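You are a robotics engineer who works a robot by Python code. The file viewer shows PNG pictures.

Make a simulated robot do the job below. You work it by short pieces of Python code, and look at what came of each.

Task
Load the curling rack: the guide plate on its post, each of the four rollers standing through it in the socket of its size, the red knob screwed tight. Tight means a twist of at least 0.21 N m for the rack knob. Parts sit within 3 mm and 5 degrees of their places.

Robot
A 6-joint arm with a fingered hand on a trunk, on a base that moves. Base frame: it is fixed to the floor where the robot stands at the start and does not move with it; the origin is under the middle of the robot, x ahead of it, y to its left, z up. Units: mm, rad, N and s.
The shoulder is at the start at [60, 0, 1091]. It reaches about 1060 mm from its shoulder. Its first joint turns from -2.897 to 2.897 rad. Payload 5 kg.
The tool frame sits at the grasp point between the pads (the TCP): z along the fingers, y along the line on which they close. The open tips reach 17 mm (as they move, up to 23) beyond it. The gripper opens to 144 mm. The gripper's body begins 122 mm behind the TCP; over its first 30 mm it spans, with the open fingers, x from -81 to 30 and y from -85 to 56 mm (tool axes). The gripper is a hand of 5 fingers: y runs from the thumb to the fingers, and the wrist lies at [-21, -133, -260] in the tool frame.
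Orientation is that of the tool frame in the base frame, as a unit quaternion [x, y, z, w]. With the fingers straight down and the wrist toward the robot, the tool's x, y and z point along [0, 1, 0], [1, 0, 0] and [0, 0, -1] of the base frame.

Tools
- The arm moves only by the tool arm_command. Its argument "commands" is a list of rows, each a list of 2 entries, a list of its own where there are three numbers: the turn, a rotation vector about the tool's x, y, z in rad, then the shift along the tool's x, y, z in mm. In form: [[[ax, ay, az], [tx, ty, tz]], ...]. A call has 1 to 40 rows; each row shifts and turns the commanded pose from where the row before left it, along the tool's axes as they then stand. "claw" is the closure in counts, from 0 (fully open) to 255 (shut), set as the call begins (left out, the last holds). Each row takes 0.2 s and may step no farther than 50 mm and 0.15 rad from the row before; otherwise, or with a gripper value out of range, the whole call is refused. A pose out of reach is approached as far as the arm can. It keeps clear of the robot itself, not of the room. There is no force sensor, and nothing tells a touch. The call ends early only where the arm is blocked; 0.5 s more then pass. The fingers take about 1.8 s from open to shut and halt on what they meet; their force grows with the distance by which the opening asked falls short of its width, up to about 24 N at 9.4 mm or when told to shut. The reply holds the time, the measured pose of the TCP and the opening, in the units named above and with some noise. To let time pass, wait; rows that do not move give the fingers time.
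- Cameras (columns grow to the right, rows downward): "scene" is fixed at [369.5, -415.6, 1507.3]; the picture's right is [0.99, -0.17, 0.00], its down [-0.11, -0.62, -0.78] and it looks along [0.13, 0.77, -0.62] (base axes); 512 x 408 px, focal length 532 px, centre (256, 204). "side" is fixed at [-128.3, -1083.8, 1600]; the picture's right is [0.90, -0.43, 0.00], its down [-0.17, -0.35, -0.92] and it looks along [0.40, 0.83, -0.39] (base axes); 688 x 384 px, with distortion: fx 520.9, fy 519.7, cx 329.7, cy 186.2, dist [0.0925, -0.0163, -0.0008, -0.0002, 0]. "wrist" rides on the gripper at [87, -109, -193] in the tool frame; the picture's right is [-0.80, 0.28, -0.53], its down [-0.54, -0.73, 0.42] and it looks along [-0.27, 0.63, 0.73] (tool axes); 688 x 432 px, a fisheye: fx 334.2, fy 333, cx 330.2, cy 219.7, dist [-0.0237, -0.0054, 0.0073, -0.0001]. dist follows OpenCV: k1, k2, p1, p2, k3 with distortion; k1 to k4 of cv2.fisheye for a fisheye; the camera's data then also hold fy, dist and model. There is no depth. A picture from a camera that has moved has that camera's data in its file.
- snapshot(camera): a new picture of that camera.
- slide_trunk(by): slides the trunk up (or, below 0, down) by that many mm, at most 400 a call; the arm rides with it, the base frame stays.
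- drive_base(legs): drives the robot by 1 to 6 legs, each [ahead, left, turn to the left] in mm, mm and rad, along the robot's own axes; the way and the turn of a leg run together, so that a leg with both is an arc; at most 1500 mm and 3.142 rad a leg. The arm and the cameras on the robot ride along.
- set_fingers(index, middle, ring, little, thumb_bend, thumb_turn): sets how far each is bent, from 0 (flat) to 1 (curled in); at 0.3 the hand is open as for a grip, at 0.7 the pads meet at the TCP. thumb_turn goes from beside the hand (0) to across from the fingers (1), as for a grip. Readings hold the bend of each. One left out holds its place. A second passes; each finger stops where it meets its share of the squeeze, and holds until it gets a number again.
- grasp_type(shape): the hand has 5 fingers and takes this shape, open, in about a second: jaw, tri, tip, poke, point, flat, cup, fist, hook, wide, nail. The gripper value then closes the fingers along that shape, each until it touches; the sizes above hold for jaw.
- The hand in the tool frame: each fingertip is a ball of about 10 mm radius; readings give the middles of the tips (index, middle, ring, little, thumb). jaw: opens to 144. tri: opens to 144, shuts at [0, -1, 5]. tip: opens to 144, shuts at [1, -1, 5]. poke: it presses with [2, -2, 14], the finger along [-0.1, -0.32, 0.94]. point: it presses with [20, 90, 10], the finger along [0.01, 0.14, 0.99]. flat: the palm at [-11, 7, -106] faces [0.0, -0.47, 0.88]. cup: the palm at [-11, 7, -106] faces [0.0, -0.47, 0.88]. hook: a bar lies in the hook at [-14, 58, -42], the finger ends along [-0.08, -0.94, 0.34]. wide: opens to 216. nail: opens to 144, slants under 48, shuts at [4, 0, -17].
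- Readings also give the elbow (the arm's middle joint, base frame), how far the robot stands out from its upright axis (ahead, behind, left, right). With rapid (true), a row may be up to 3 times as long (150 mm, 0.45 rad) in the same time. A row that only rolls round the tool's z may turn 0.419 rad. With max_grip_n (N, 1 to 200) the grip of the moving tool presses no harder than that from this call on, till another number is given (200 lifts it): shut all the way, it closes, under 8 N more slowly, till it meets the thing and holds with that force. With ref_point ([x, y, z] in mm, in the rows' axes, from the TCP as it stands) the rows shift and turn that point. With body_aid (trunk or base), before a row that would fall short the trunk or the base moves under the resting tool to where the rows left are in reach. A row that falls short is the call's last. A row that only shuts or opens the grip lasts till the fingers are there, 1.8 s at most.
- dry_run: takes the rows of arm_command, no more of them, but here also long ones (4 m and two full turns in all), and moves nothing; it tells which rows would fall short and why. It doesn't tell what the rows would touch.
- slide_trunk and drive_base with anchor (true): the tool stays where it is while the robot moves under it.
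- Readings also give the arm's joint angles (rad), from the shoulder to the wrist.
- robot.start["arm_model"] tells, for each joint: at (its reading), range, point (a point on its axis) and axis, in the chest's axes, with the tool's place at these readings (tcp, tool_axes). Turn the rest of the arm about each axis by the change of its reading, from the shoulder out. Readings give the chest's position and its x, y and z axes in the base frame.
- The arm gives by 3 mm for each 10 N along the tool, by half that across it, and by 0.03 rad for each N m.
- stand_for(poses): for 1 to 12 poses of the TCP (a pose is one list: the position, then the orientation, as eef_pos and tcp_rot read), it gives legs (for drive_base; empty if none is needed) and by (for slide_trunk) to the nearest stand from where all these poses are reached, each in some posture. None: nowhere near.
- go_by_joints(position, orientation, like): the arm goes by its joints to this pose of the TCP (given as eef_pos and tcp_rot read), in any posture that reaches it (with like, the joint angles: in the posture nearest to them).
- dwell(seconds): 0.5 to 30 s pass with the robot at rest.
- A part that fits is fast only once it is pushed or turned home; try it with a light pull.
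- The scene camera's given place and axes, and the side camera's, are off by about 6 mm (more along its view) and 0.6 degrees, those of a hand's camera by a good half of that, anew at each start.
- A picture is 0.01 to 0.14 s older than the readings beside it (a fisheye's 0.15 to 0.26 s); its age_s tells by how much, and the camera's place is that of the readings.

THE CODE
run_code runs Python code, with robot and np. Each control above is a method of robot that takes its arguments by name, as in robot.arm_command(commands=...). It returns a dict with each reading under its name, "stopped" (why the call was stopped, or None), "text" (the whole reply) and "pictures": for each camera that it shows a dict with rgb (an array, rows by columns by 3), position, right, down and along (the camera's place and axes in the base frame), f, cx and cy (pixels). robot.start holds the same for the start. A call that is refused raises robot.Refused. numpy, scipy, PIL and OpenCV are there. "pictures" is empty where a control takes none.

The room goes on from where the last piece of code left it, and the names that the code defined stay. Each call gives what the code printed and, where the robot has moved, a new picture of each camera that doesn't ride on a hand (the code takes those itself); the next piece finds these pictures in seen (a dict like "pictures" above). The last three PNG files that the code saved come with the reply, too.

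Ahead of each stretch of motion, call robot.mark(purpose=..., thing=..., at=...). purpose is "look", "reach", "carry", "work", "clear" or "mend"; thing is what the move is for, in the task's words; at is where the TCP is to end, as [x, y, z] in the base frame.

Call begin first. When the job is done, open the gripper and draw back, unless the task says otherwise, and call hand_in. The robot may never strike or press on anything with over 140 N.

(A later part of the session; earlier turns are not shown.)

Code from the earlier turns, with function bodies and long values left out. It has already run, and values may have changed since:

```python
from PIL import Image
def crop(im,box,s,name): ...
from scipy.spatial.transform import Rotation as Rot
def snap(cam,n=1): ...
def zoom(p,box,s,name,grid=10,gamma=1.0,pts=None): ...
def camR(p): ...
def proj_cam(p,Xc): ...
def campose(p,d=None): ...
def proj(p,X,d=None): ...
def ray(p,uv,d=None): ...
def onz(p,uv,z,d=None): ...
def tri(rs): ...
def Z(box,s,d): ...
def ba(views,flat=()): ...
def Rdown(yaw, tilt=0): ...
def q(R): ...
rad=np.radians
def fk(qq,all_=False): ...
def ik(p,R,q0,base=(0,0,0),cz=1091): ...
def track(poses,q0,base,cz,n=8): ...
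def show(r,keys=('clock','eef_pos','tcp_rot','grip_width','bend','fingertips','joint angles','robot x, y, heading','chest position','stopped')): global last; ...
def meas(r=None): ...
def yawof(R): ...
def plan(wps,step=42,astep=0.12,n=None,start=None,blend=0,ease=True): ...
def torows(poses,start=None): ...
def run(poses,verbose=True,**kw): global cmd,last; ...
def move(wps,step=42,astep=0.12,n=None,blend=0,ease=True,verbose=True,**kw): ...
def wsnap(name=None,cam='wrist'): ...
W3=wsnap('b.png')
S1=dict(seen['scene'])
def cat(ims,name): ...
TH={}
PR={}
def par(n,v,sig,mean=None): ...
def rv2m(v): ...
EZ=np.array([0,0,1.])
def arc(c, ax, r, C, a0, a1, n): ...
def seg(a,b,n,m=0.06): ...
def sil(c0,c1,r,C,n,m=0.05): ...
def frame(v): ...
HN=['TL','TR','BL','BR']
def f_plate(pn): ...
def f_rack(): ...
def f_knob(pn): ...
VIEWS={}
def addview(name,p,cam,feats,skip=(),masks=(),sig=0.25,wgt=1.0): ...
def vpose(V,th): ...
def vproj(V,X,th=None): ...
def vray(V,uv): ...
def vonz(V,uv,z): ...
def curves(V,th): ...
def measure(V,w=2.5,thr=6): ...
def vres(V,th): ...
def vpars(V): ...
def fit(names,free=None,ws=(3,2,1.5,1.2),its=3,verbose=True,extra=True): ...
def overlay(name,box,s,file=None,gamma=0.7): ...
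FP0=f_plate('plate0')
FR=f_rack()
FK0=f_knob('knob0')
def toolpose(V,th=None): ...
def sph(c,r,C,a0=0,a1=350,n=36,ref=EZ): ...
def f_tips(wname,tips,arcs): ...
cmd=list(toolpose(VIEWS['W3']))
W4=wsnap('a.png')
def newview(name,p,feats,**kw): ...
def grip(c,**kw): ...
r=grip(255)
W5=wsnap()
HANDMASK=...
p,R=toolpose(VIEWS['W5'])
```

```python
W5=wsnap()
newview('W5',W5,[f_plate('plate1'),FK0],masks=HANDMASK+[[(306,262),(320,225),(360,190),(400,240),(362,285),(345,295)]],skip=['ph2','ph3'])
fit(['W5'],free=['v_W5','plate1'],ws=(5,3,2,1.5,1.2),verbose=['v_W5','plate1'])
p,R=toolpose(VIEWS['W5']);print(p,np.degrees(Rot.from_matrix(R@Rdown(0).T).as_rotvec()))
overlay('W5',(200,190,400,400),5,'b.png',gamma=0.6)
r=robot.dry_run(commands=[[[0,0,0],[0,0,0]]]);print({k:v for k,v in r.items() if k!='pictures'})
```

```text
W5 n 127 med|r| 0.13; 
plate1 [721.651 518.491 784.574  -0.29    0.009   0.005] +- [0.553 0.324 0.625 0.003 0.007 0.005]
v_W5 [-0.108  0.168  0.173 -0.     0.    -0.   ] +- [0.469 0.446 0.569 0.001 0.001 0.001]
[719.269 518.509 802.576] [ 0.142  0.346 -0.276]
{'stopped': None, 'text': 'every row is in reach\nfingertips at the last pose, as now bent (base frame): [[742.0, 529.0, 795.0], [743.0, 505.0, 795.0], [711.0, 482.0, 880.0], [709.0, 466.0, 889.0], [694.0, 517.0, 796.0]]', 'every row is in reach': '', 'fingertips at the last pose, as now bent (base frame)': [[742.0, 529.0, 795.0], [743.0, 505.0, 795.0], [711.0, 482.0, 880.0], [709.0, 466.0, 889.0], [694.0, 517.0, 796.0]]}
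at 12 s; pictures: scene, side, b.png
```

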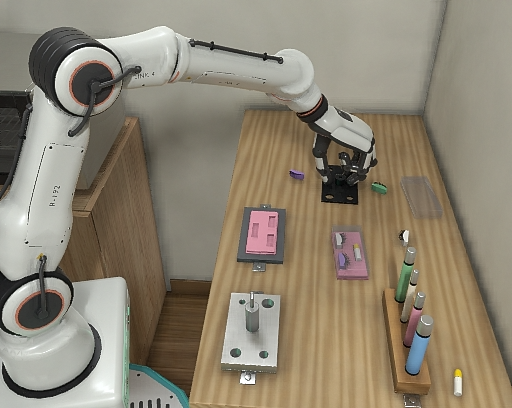

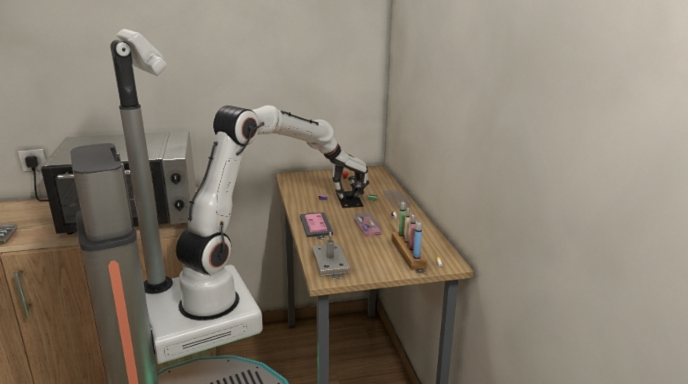

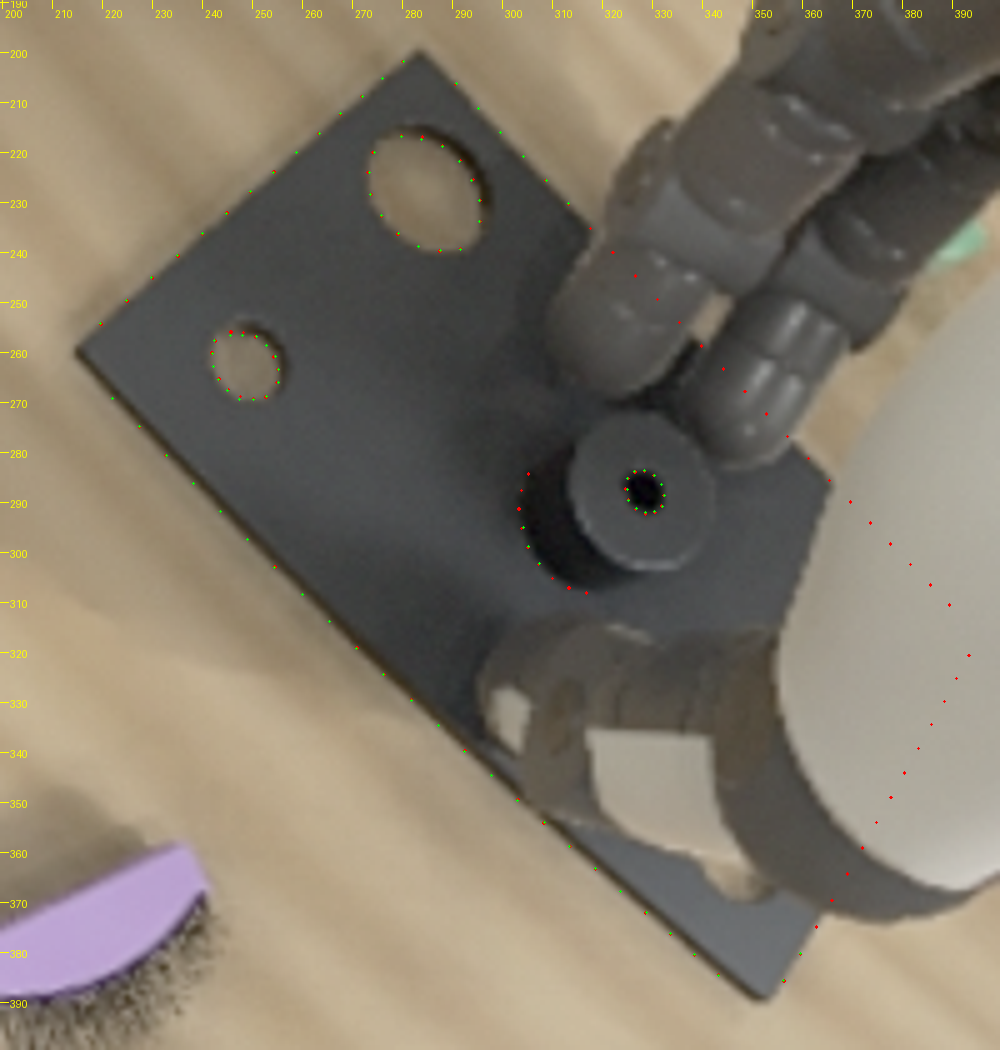

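```python
r=robot.dwell(seconds=0.5);show(r)
W5=wsnap()
newview('W5',W5,[f_plate('plate1'),FK0],masks=HANDMASK+[[(306,262),(320,225),(360,190),(400,240),(362,285),(345,295)]],skip=['ph2','ph3'])
fit(['W5'],free=['v_W5','plate1'],ws=(5,3,2,1.5,1.2),verbose=['v_W5','plate1'])
p,R=toolpose(VIEWS['W5']);print(p,np.degrees(Rot.from_matrix(R@Rdown(0).T).as_rotvec()))
overlay('W5',(200,190,400,400),5,'b.png',gamma=0.6)
```

```text
clock 12.3
eef_pos [721.4, 517.8, 802.9]
tcp_rot [0.708, 0.707, 0.0, -0.002]
grip_width 12.7
bend [0.65, 0.66, 0.95, 0.96, 0.66, 1.0]
fingertips [[14.1, 18.9, 5.8], [-12.3, 16.6, 7.6], [-35.4, -9.9, -79.2], [-50.5, -11.8, -87.6], [-1.0, -19.7, 5.1]]
joint angles [-0.517, 0.353, 0.0, 1.621, -0.707, 0.759, 0.653]
robot x, y, heading [50.5, 222.5, 0.007]
chest position [49.0, 220.4, 869.8]
stopped None
W5 n 125 med|r| 0.12; 
plate1 [721.692 518.419 784.721  -0.292   0.002   0.001] +- [0.555 0.324 0.622 0.003 0.008 0.005]
v_W5 [-0.175  0.14   0.12  -0.    -0.    -0.   ] +- [0.469 0.445 0.572 0.001 0.001 0.001]
[720.129 518.471 802.918] [ 0.116  0.247 -0.239]
at 12 s; pictures: scene, side, b.png
```

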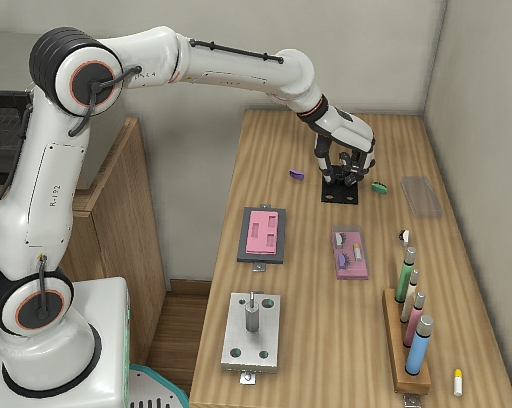

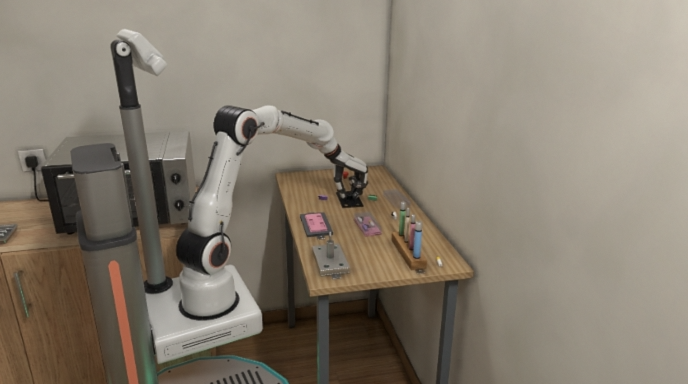

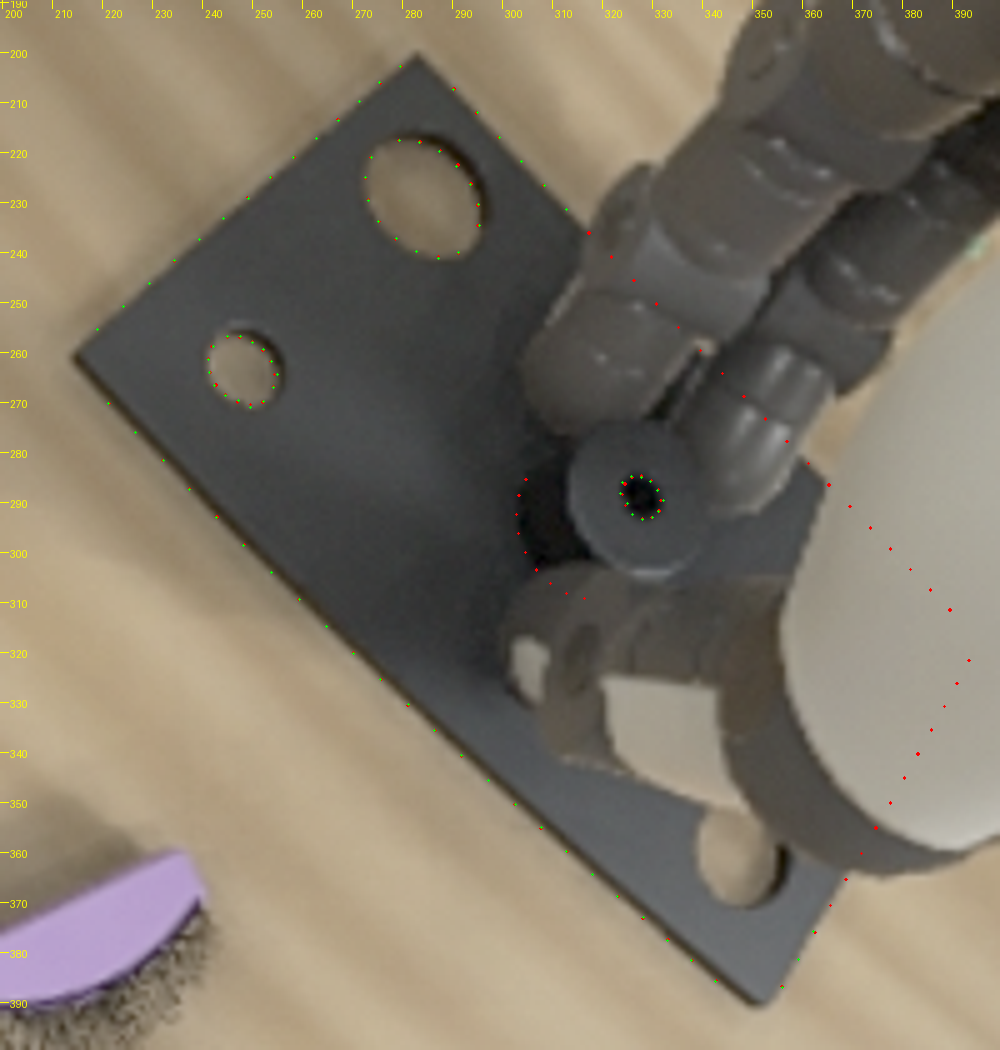

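```python
robot.mark(purpose='carry',thing='guide plate',at=[457.5,139.5,871])
r=move([([720.3,518.3,830],Rdown(0)),([705,497,875],Rdown(0))],step=22,blend=10); show(r,('fingertips','bend'))
def relpose(V,pn):
    p,R=toolpose(V); o,Rp=frame(TH[pn]); return R.T@(o-p),R.T@Rp
def frame_inv(o,Rp):
    ax=Rp[:,2]; t=np.cross(EZ,ax); t=t/max(np.linalg.norm(t),1e-12)*np.arccos(np.clip(ax[2],-1,1)); Rz=rv2m(t).T@Rp
    return np.r_[o,np.arctan2(Rz[1,0],Rz[0,0]),t[:2]]
prel=relpose(VIEWS['W5'],'plate1');print(prel[0])
PM=[[(357,315),(362,285),(400,240),(520,200),(688,250),(688,432),(380,368),(342,352),(308,345),(297,318),(305,300),(330,303)],[(300,262),(318,220),(360,190),(400,240),(362,285),(345,297),(335,280),(310,280)]]
def plateview(name,feats=(),masks=(),free=()):
    W=wsnap(); pn='pl_'+name; par(pn,np.zeros(6),1)
    newview(name,W,[f_plate(pn)]+list(feats),masks=PM+list(masks),skip=['ph3','hub'])
    p,R=toolpose(VIEWS[name]); par(pn,frame_inv(p+R@prel[0],R@prel[1]),[3,3,3,.05,.05,.05])
    fit([name],free=['v_'+name,pn]+list(free),ws=(5,3,2,1.5,1.2),verbose=['v_'+name,pn]+list(free))
    p,R=toolpose(VIEWS[name]);print('tool',p,np.degrees(Rot.from_matrix(R@Rdown(0).T).as_rotvec()),'rel',relpose(VIEWS[name],pn)[0])
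plateview('W6')
overlay('W6',(200,190,400,400),5,'b.png',gamma=0.6)
```

```text
t 13.8 rows 5 pos [706.6 495.5 874. ] err [ 1.6 -1.5 -1. ] yaw -0.32 roterr(deg) [-0.   -0.   -0.32] w 10.7 stopped None
fingertips [[12.7, 16.0, 5.3], [-12.8, 15.5, 6.2], [-34.6, -7.3, -91.1], [-52.4, -7.7, -100.3], [0.3, -16.3, 4.1]]
bend [0.67, 0.67, 1.0, 1.0, 0.67, 1.0]
[-0.082  1.642 18.19 ]
W6 n 105 med|r| 0.13; 
pl_W6 [708.987 496.263 854.955  -0.398  -0.02    0.01 ] +- [0.768 0.765 0.741 0.003 0.008 0.004]
v_W6 [-0.003  0.042 -0.053  0.    -0.    -0.   ] +- [0.682 0.682 0.682 0.001 0.001 0.001]
tool [706.084 496.264 873.519] [-0.097 -0.027 -0.16 ] rel [ 0.038  2.894 18.565]
at 14 s; pictures: scene, side, b.png
```

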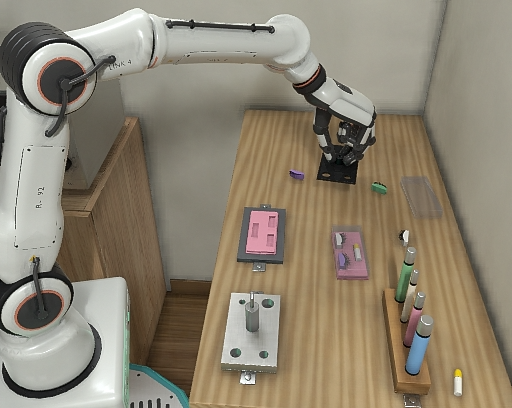

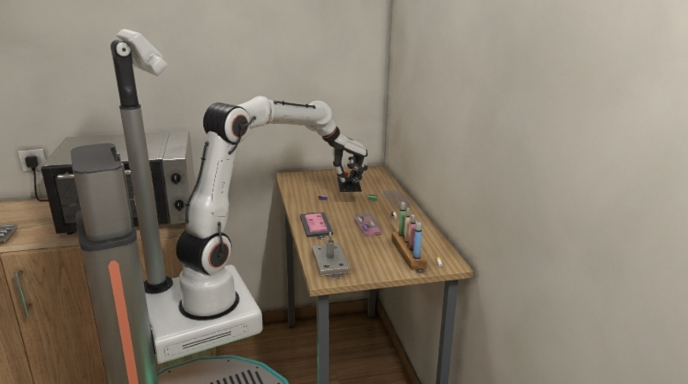

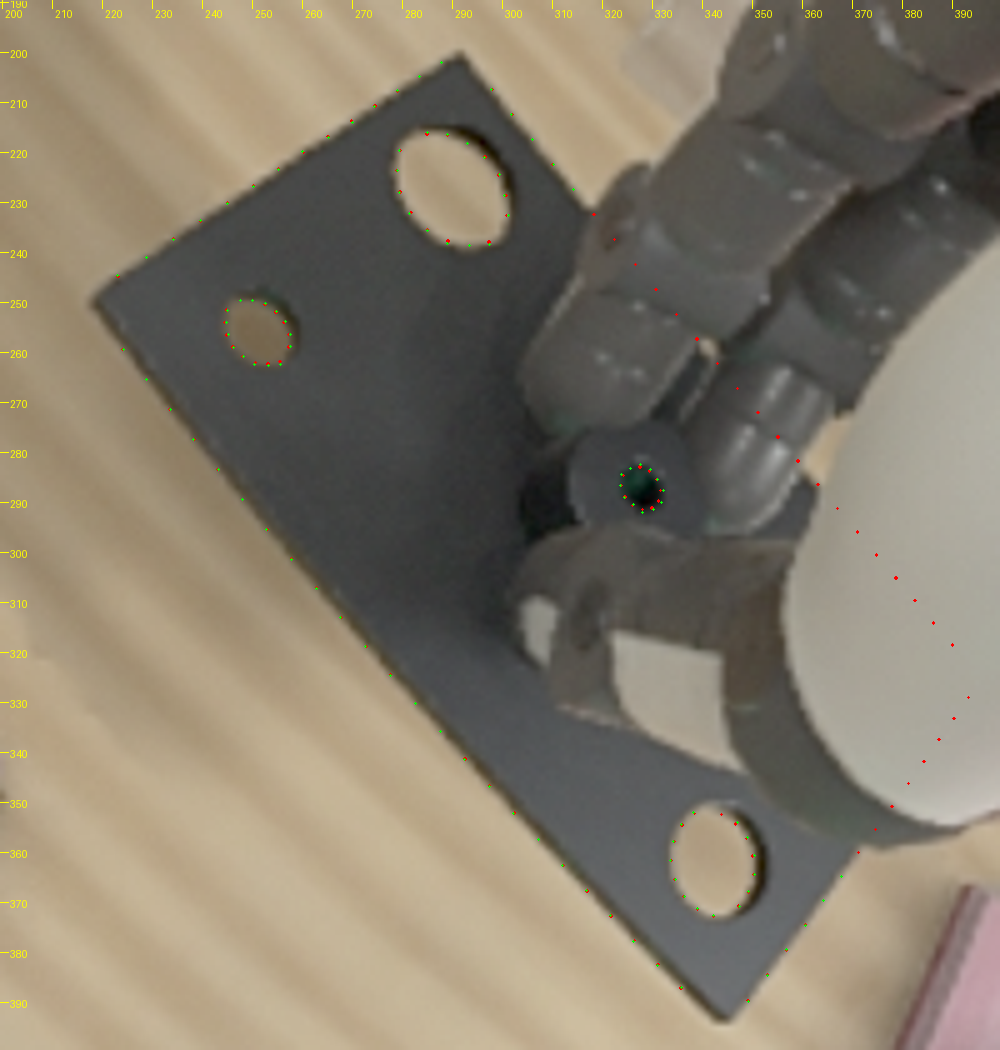

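```python
prel=relpose(VIEWS['W6'],'pl_W6')
def tool_for(o,Rp,rel): 
    R=Rp@rel[1].T; return o-R@rel[0],R
ro,Rr=frame(TH['rack'])
pt,Rt=tool_for(ro+[0,0,50+28+3.6+30],Rr,prel);print(pt,yawof(Rt))
Rm=cmd[1]@rv2m(Rot.from_matrix(cmd[1].T@Rt).as_rotvec()*0.3)
r=move([([640,400,935],Rm),(pt+[20,30,10],Rt),(pt,Rt)],step=38,blend=20); show(r,('fingertips','bend','joint angles'))
plateview('W7')
S2=dict(robot.snapshot(camera='scene')['pictures']['scene']);D2=dict(robot.snapshot(camera='side')['pictures']['side'])
Image.fromarray(VIEWS['W7']['p']['rgb']).resize((1376,864),Image.BICUBIC).save('a.png')
cat([zoom(S2,(200,200,310,390),6,None,gamma=0.7),zoom(D2,(290,180,370,290),10,None,gamma=0.7)],'b.png')
```

```text
[455.795 138.7   929.434] 8.510034602440827
t 16.3 rows 14 pos [528.4 243.4 940.4] err [ 72.6 104.7  11. ] yaw 6.16 roterr(deg) [-0.11  0.07 -2.35] w 10.5 stopped None
fingertips [[12.7, 16.0, 5.3], [-12.8, 15.5, 6.2], [-36.2, -7.6, -92.9], [-53.4, -7.4, -99.8], [-0.9, -16.5, 4.3]]
bend [0.67, 0.67, 1.0, 1.0, 0.67, 1.0]
joint angles [0.068, -0.463, 0.0, 2.147, -0.091, 0.956, -0.492]
W7 n 102 med|r| 0.12; 
pl_W7 [531.142 244.405 921.906  -0.247   0.016   0.006] +- [0.767 0.767 0.746 0.003 0.007 0.004]
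v_W7 [-0.021 -0.017  0.002 -0.     0.     0.   ] +- [0.682 0.682 0.682 0.001 0.001 0.001]
tool [528.238 244.211 940.341] [ 1.023 -0.43   6.288] rel [-0.446  2.752 18.454]
at 16 s; pictures: scene, side, a.png, b.png
```

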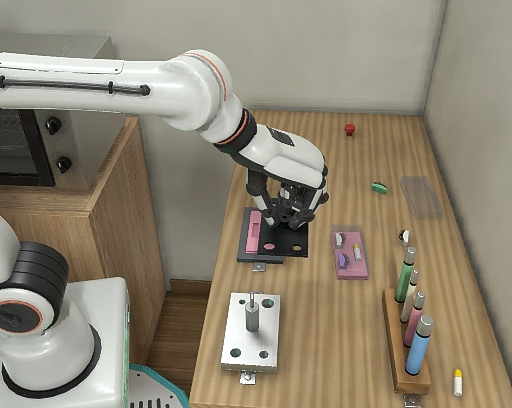

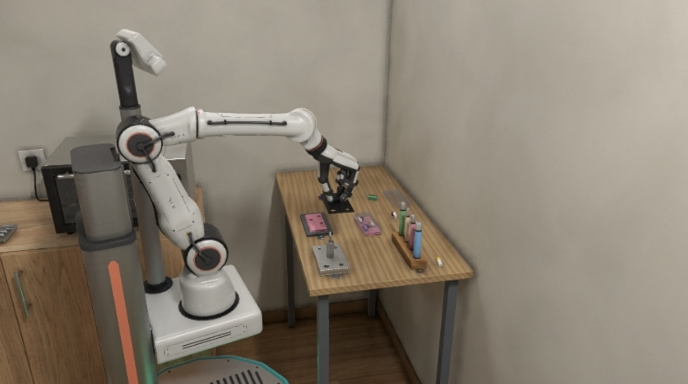

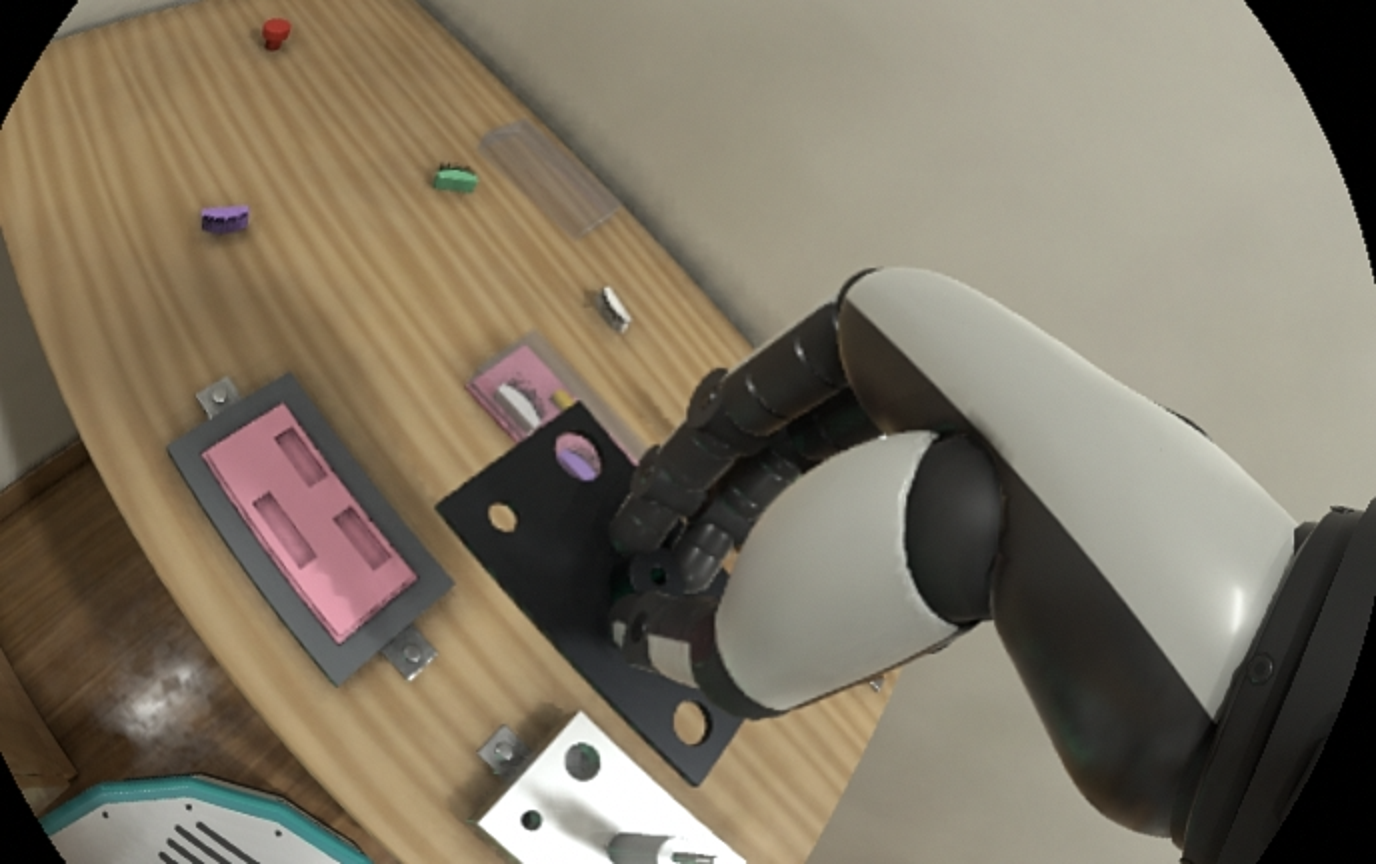

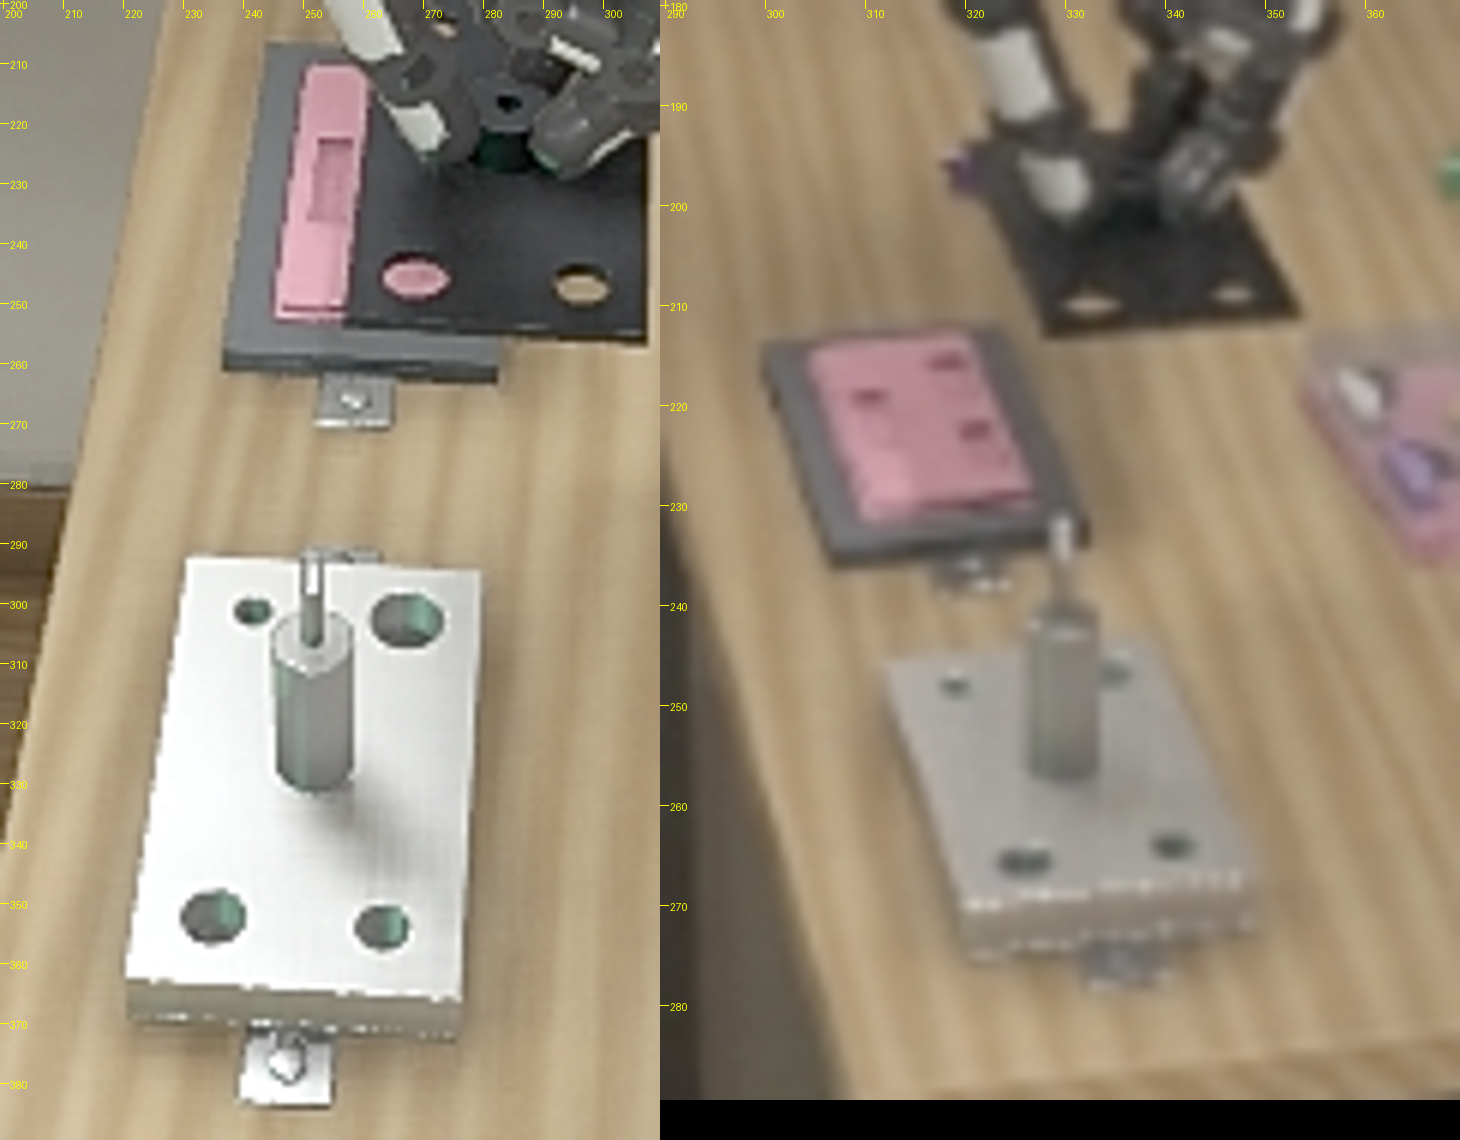

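```python
print(last['text'])
cmd=list(toolpose(VIEWS['W7']))
print(robot.dry_run(commands=torows(plan([(pt,Rt)])))['text'])
```

```text
clock: 16.3
eef_pos: [528.4, 243.4, 940.4]
tcp_rot: [0.668, 0.744, 0.009, -0.003]
grip_width: 10.5
shape: tri
bend: [0.67, 0.67, 1.0, 1.0, 0.67, 1.0]
fingertips: [[12.7, 16.0, 5.3], [-12.8, 15.5, 6.2], [-36.2, -7.6, -92.9], [-53.4, -7.4, -99.8], [-0.9, -16.5, 4.3]]
joint angles: [0.068, -0.463, 0.0, 2.147, -0.091, 0.956, -0.492]
elbow: [-17.0, 229.2, 1205.2]
out of reach, approached as far as the arm can: row 10 (row 10: the arm would meet the robot's body; short by 15.0 mm and 0.0 rad)
joints allow a turn about the tool's z of: [0.0, -1.745]
trunk travel left (down, up): [-280.0, 310.0]
robot x, y, heading: [50.5, 222.5, 0.007]
stands out: [555.0, 319.0, 319.0, 319.0]
chest position: [47.9, 221.4, 870.8]
chest axes: [[1.0, 0.0033, -0.0002], [-0.0033, 1.0, -0.0004], [0.0002, 0.0004, 1.0]]
would fall short: row 1, 2, 3, 4, 5 (row 1: the arm would meet the robot's body; short by 17.0 mm and 0.0 rad; the last pose is in reach with the trunk moved by -250.0 mm; with body_aid the robot looks for a place from which the rows are in reach)
fingertips at the last pose, as now bent (base frame): [[471.0, 153.0, 922.0], [474.0, 127.0, 921.0], [455.0, 99.0, 1019.0], [457.0, 82.0, 1026.0], [442.0, 134.0, 923.0]]
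at 16 s; pictures: scene, side
```

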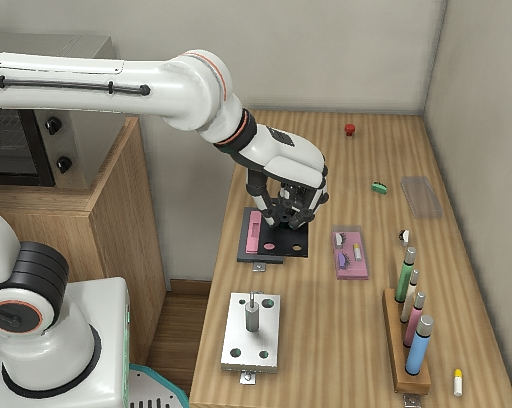

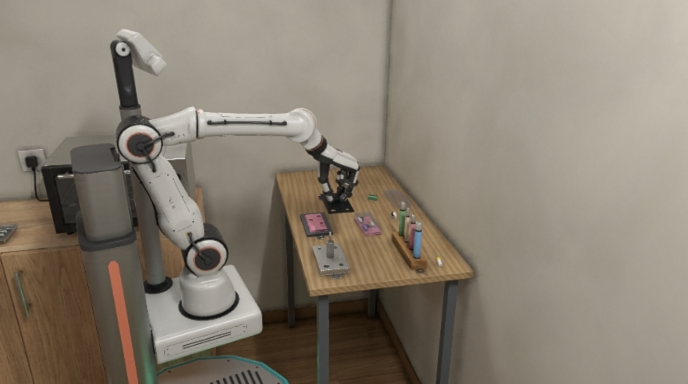

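```python
socks={k:ro+Rr@np.r_[TH['holes'].reshape(4,2)[i],0] for i,k in enumerate(HN)};print(socks)
poses=[[425,94,910]+q(Rdown(rad(-14))),[425,94,1000]+q(Rdown(rad(10))),[450,195,910]+q(Rdown(rad(10))),[459,139,868]+q(Rdown(rad(10))),[459,139,890]+q(Rdown(rad(-50))),[459,139,890]+q(Rdown(rad(30))),[680,15,990]+q(Rdown(rad(-14))),[716,150,990]+q(Rdown(rad(-14)))]
print(robot.stand_for(poses=poses)['text'])
seq=[('rack+',[457,139,930],Rdown(rad(8))),('rack',[457,139,870],Rdown(rad(8))),('blue',[680,15,910],Rdown(rad(-14))),('blue up',[680,15,1000],Rdown(rad(-14))),('green up',[716,150,1000],Rdown(rad(-14))),('rk',[425,95,1000],Rdown(rad(-14))),('rk',[425,95,910],Rdown(rad(-14))),('rk2',[450,195,910],Rdown(rad(-14))),('rack',[457,139,890],Rdown(rad(36))),('rack',[457,139,890],Rdown(rad(-14))),('rack',[457,139,890],Rdown(rad(-64)))]
for base in ((-110,140,0),(-90,200,0),(-60,200,-0.5)):
    print(base);track(seq,last['joint angles'],base,870)
```

```text
{'TL': array([450.183, 195.448, 799.305]), 'TR': array([492.827, 184.7  , 799.305]), 'BL': array([424.62 ,  94.577, 799.305]), 'BR': array([467.514,  83.849, 799.305])}
legs: [[-75.0, 0.0, 0.0]]
by: 100.0
(-110, 140, 0)
rack+      [ 0.1  -0.2   1.95 -0.03  0.9  -0.58] err 0.0 maxerr 0.0 minsv 0.266
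rack       [ 0.1  -0.17  2.07  0.06  0.73 -0.59] err 0.0 maxerr 0.0 minsv 0.248
blue       [ 0.19  0.46  1.2  -0.31  0.97 -0.18] err 0.0 maxerr 0.0 minsv 0.256
blue up    [ 0.19  0.51  0.91 -0.39  1.27 -0.29] err 0.0 maxerr 0.0 minsv 0.214
green up   [-0.04  0.63  0.72 -0.58  1.38 -0.09] err 0.0 maxerr 0.0 minsv 0.162
rk         [ 0.09 -0.3   1.87 -0.41  1.1  -0.11] err 0.0 maxerr 0.0 minsv 0.228
rk         [ 0.09 -0.3   2.09 -0.36  0.84  0.01] err 0.0 maxerr 0.0 minsv 0.262
rk2        [-0.18 -0.21  2.01 -0.61  0.91  0.38] err 0.0 maxerr 0.0 minsv 0.265
rack       [ 0.23 -0.06  1.91  0.31  1.09 -1.43] err 0.0 maxerr 0.0 minsv 0.262
rack       [-0.03 -0.2   2.05 -0.47  0.8   0.22] err 0.0 maxerr 0.0 minsv 0.250
rack       [-0.25 -0.    1.85 -1.1   1.46  1.16] err 0.0 maxerr 0.0 minsv 0.281
(-90, 200, 0)
rack+      [ 0.27 -0.22  1.97  0.08  0.95 -0.82] err 0.0 maxerr 0.0 minsv 0.267
rack       [ 0.27 -0.19  2.09  0.19  0.79 -0.85] err 0.0 maxerr 0.0 minsv 0.266
blue       [ 0.29  0.45  1.22 -0.22  0.96 -0.32] err 0.0 maxerr 0.0 minsv 0.271
blue up    [ 0.29  0.48  0.95 -0.32  1.25 -0.4 ] err 0.0 maxerr 0.0 minsv 0.223
green up   [ 0.06  0.54  0.87 -0.49  1.3  -0.16] err 0.0 maxerr 0.0 minsv 0.202
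rk         [ 0.28 -0.33  1.89 -0.27  1.09 -0.34] err 0.0 maxerr 0.0 minsv 0.253
rk         [ 0.28 -0.33  2.11 -0.19  0.83 -0.27] err 0.0 maxerr 0.0 minsv 0.256
rk2        [-0.02 -0.29  2.08 -0.47  0.86  0.17] err 0.0 maxerr 0.0 minsv 0.255
rack       [ 0.38 -0.07  1.92  0.32  1.19 -1.6 ] err 0.0 maxerr 0.0 minsv 0.257
rack       [ 0.13 -0.25  2.09 -0.31  0.77 -0.03] err 0.0 maxerr 0.0 minsv 0.244
rack       [-0.12 -0.09  1.94 -1.06  1.36  1.1 ] err 0.0 maxerr 0.0 minsv 0.255
(-60, 200, -0.5)
rack+      [-0.29 -0.3   2.04  0.04  0.94 -0.73] err 0.0 maxerr 0.0 minsv 0.263
rack       [-0.29 -0.28  2.16  0.14  0.77 -0.75] err 0.0 maxerr 0.0 minsv 0.250
blue       [-0.25  0.36  1.35 -0.24  0.92 -0.25] err 0.0 maxerr 0.0 minsv 0.256
blue up    [-0.25  0.38  1.1  -0.32  1.19 -0.34] err 0.0 maxerr 0.0 minsv 0.261
green up   [-0.49  0.44  1.01 -0.5   1.25 -0.08] err 0.0 maxerr 0.0 minsv 0.237
rk         [-0.29 -0.41  1.95 -0.33  1.11 -0.26] err 0.0 maxerr 0.0 minsv 0.278
rk         [-0.29 -0.41  2.17 -0.26  0.85 -0.17] err 0.0 maxerr 0.0 minsv 0.248
rk2        [-0.61 -0.35  2.13 -0.55  0.9   0.28] err 0.0 maxerr 0.0 minsv 0.249
rack       [-0.17 -0.15  2.    0.32  1.15 -1.55] err 0.0 maxerr 0.0 minsv 0.249
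rack       [-0.44 -0.32  2.16 -0.39  0.79  0.08] err 0.0 maxerr 0.0 minsv 0.236
rack       [-0.7  -0.14  1.99 -1.08  1.42  1.14] err 0.0 maxerr 0.0 minsv 0.258
at 16 s; pictures: scene, side
```

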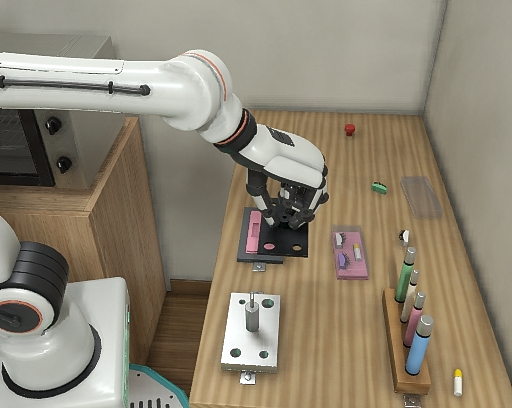

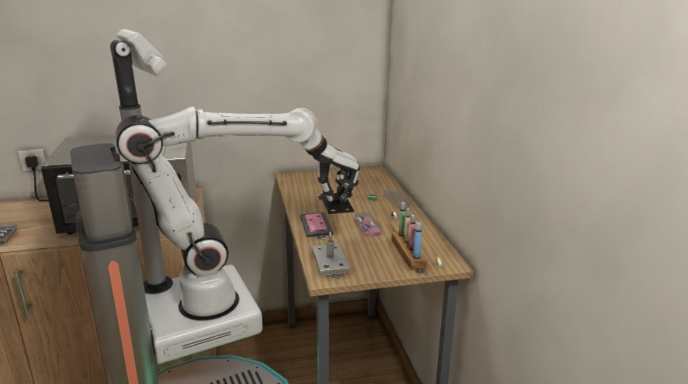

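```python
def drytest(wps,off=(0,0,0),start=None):
    ps=[(np.array(p,float)+off,R) for p,R in wps]
    t=robot.dry_run(commands=torows(ps))['text'].split('\n')[0]; return t
off=np.array([50.5+90,222.5-160,0])
print(drytest([(s[1],s[2]) for s in seq],off))
print(drytest([([425,95,1000],Rdown(rad(y))) for y in(-14,-30,-14,10,30)]+[([425,95,905],Rdown(rad(y))) for y in(30,10,-14,-30)]+[([457,139,885],Rdown(rad(y))) for y in(-14,30,70,100,50,0,-50,-100)],off))
VIEWS['W7']['feats'].append(FR); VIEWS['W7']['skip']|={'rs2','rs3','re0'}
addview('S2',S2,'scene',[f_plate('pl_W7'),FR],skip=['hub','pe2','ph0','ph1','pe3'],masks=[[(250,190),(320,190),(320,222),(300,232),(265,232),(255,215)]])
addview('D2',D2,'side',[f_plate('pl_W7'),FR],skip=['hub','pe2','ph','bore','stud','postt'],masks=[[(315,180),(360,180),(350,200),(342,204),(328,204)]],sig=0.35)
PR['pl_W7'][1][:]=[10,10,10,.1,.1,.1]
VIEWS['W4']['masks']=HANDMASK+[[(306,262),(320,225),(360,190),(400,240),(362,285),(345,295)]];VIEWS['W4']['skip']|={'ph2','ph3'}
fit(['S0','D0','W0','W1','W2','W3','S1','W4','W7','S2','D2'],ws=(4,2.5,1.5,1.2))
overlay('W7',(205,190,400,432),4,'a.png',gamma=0.7)
```

```text
every row is in reach
every row is in reach
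S0 n 381 med|r| 0.13; D0 n 262 med|r| 0.10; W0 n 229 med|r| 0.13; W1 n 237 med|r| 0.16; W2 n 205 med|r| 0.11; W3 n 179 med|r| 0.10; S1 n 24 med|r| 0.23; W4 n 129 med|r| 0.10; W7 n 206 med|r| 0.12; S2 n 253 med|r| 0.12; D2 n 204 med|r| 0.12; 
c_scene [ 4.249 -2.107  6.981 -0.003 -0.003  0.001] +- [1.49  1.49  1.808 0.001 0.001 0.002]
c_side [-2.6   -2.194  1.829  0.003  0.004 -0.003] +- [2.692 2.528 4.218 0.001 0.001 0.003]
c_wrist [-2.305  0.203  1.32   0.     0.002 -0.005] +- [0.412 0.404 0.799 0.001 0.001 0.001]
holes [-21.995  52.069  21.979  52.07  -22.098 -51.883  22.094 -51.842] +- [0.094 0.132 0.099 0.132 0.127 0.144 0.159 0.182]
kdim [13.059 10.144  7.167 24.543] +- [0.138 0.452 0.734 0.862]
knob0 [808.61  722.74  803.765] +- [0.825 0.685 0.853]
pdim [ 79.725 139.686   3.647  16.436  11.408   3.282] +- [0.192 0.256 0.23  0.249 0.197 0.095]
pl_W7 [531.172 244.667 921.101  -0.247   0.018   0.007] +- [0.599 0.525 0.718 0.003 0.006 0.004]
plate0 [722.147 518.202 783.951  -0.291] +- [0.624 0.493 0.73  0.002]
prad [ 5.665 10.676  8.58   7.065] +- [0.081 0.097 0.109 0.165]
rack [459.177 139.263 799.555  -0.245] +- [0.696 0.678 0.789 0.002]
rdim [ 86.149 144.248  50.548  10.699  27.081   3.11 ] +- [0.204 0.319 0.335 0.085 0.549 0.109]
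srad [ 5.382 10.506  8.401  6.987] +- [0.098 0.101 0.138 0.134]
tiprad [ 9.349 10.8  ] +- [0.152 0.566]
at 16 s; pictures: scene, side, a.png
```

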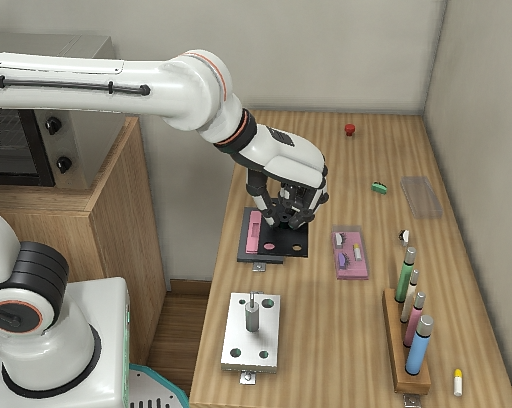

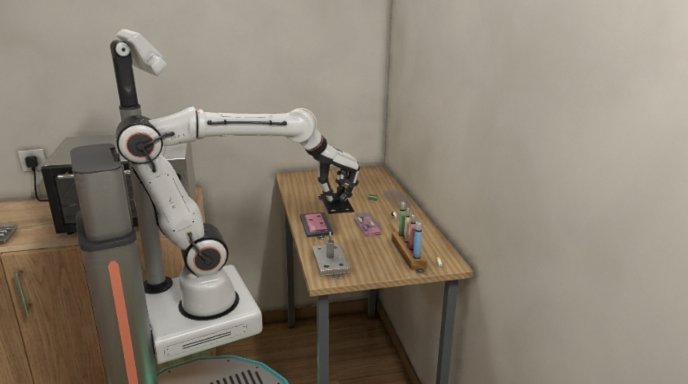

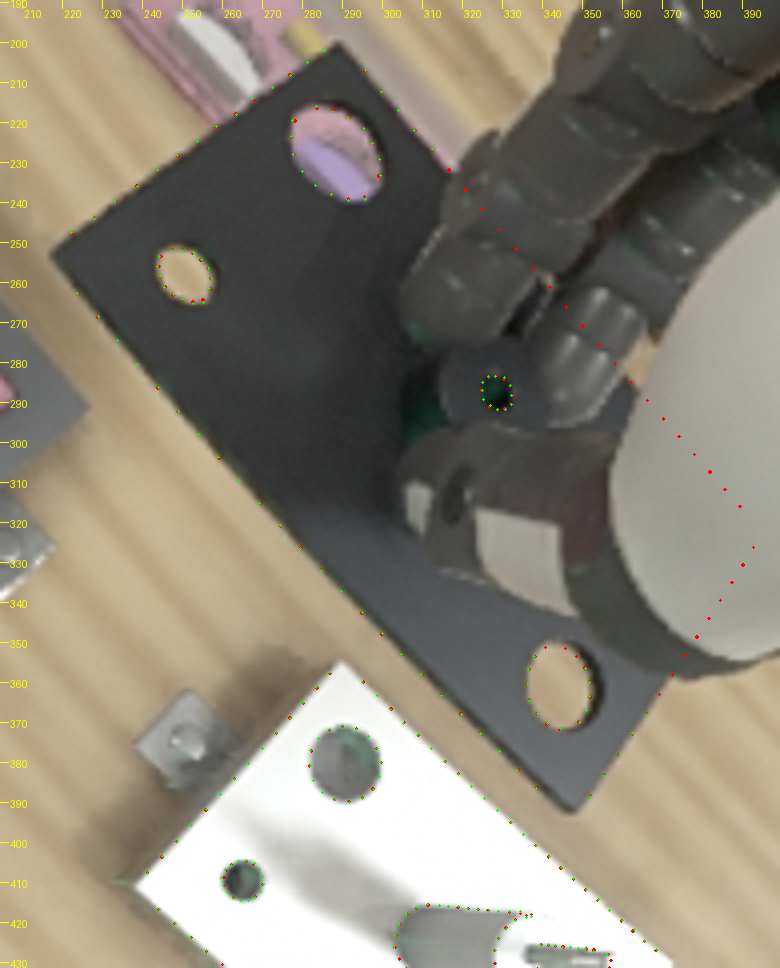

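```python
robot.mark(purpose='carry',thing='guide plate',at=[457.5,139.5,871])
r=robot.drive_base(legs=[[-140,-62,0]],anchor=True); show(r)
prel=relpose(VIEWS['W7'],'pl_W7')
plateview('W8',feats=[FR])
```

```text
clock 19.9
eef_pos [528.7, 241.4, 939.4]
tcp_rot [0.665, 0.747, 0.007, -0.003]
grip_width 10.5
bend [0.67, 0.67, 1.0, 1.0, 0.67, 1.0]
fingertips [[12.7, 16.0, 5.3], [-12.8, 15.5, 6.2], [-36.2, -7.6, -92.9], [-53.4, -7.4, -99.8], [-0.9, -16.5, 4.3]]
joint angles [-0.099, -0.056, 0.0, 1.791, -0.206, 0.878, -0.25]
robot x, y, heading [-89.6, 155.8, 0.001]
chest position [-91.0, 156.9, 869.9]
stopped None
W8 n 206 med|r| 0.14; 
pl_W8 [531.42  242.841 919.917  -0.243   0.008   0.009] +- [0.247 0.256 0.506 0.003 0.007 0.004]
v_W8 [ 0.181 -0.424 -0.438 -0.     0.    -0.001] +- [0.423 0.456 0.443 0.001 0.001 0.001]
tool [528.358 242.85  938.56 ] [ 0.691 -0.31   6.531] rel [-0.576  2.927 18.657]
at 20 s; pictures: scene, side
```

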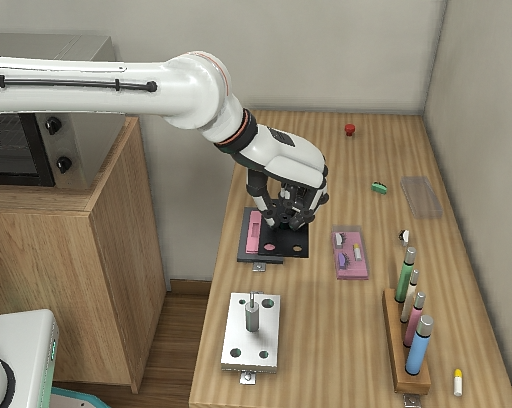

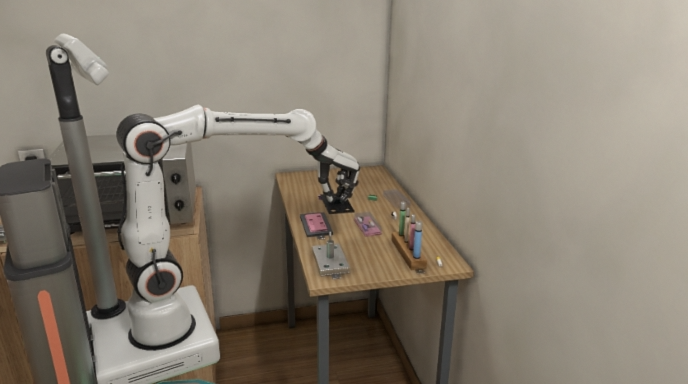

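```python
def avgrel(rs): return np.mean([r[0] for r in rs],0),Rot.from_matrix([r[1] for r in rs]).mean().as_matrix()
prel=avgrel([relpose(VIEWS['W7'],'pl_W7'),relpose(VIEWS['W8'],'pl_W8')])
ro,Rr=frame(TH['rack'])
cmd=list(toolpose(VIEWS['W8']))
pt,Rt=tool_for(np.r_[ro[:2],888],Rr,prel);print(pt,yawof(Rt))
def smove(wps,step=42,astep=0.12,n=None,blend=0,ease=True,hold=0,verbose=True,**kw):
    poses=plan(wps,step,astep,n,None,blend,ease); poses+=[poses[-1]]*hold
    t=robot.dry_run(commands=torows(poses))['text'].split('\n')[0]
    if not t.startswith('every row'): raise RuntimeError(t)
    r=run(poses,verbose,**kw)
    if 'out of reach' in r['text'] or r['stopped']: print(r['text'])
    return r
r=smove([(pt+[8,12,15],Rt),(pt,Rt)],step=32,blend=8,hold=1)
def fixed(): return dict(robot.snapshot(camera='scene')['pictures']['scene']),dict(robot.snapshot(camera='side')['pictures']['side'])
plateview('W9')
S3,D3=fixed()
overlay('W9',(200,190,400,410),5,'a.png',gamma=0.7)
cat([zoom(S3,(205,240,300,390),7,None,gamma=0.7),zoom(D3,(295,200,365,290),11,None,gamma=0.7)],'b.png')
```

```text
[455.962 139.455 906.607] 6.4002326217352685
t 22.0 rows 7 pos [458.8 138.9 905.5] err [ 2.8 -0.6 -1.1] yaw 6.65 roterr(deg) [0.03 0.31 0.25] w 11.4 stopped None
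W9 n 102 med|r| 0.09; 
pl_W9 [459.034 139.809 887.476  -0.213   0.037  -0.006] +- [0.77  0.766 0.753 0.003 0.006 0.005]
v_W9 [ 0.021  0.015  0.031 -0.     0.    -0.   ] +- [0.682 0.682 0.682 0.001 0.001 0.001]
tool [456.291 139.359 905.758] [ 0.135 -0.433  6.576] rel [ 0.097  2.636 18.303]
at 22 s; pictures: scene, side, a.png, b.png
```

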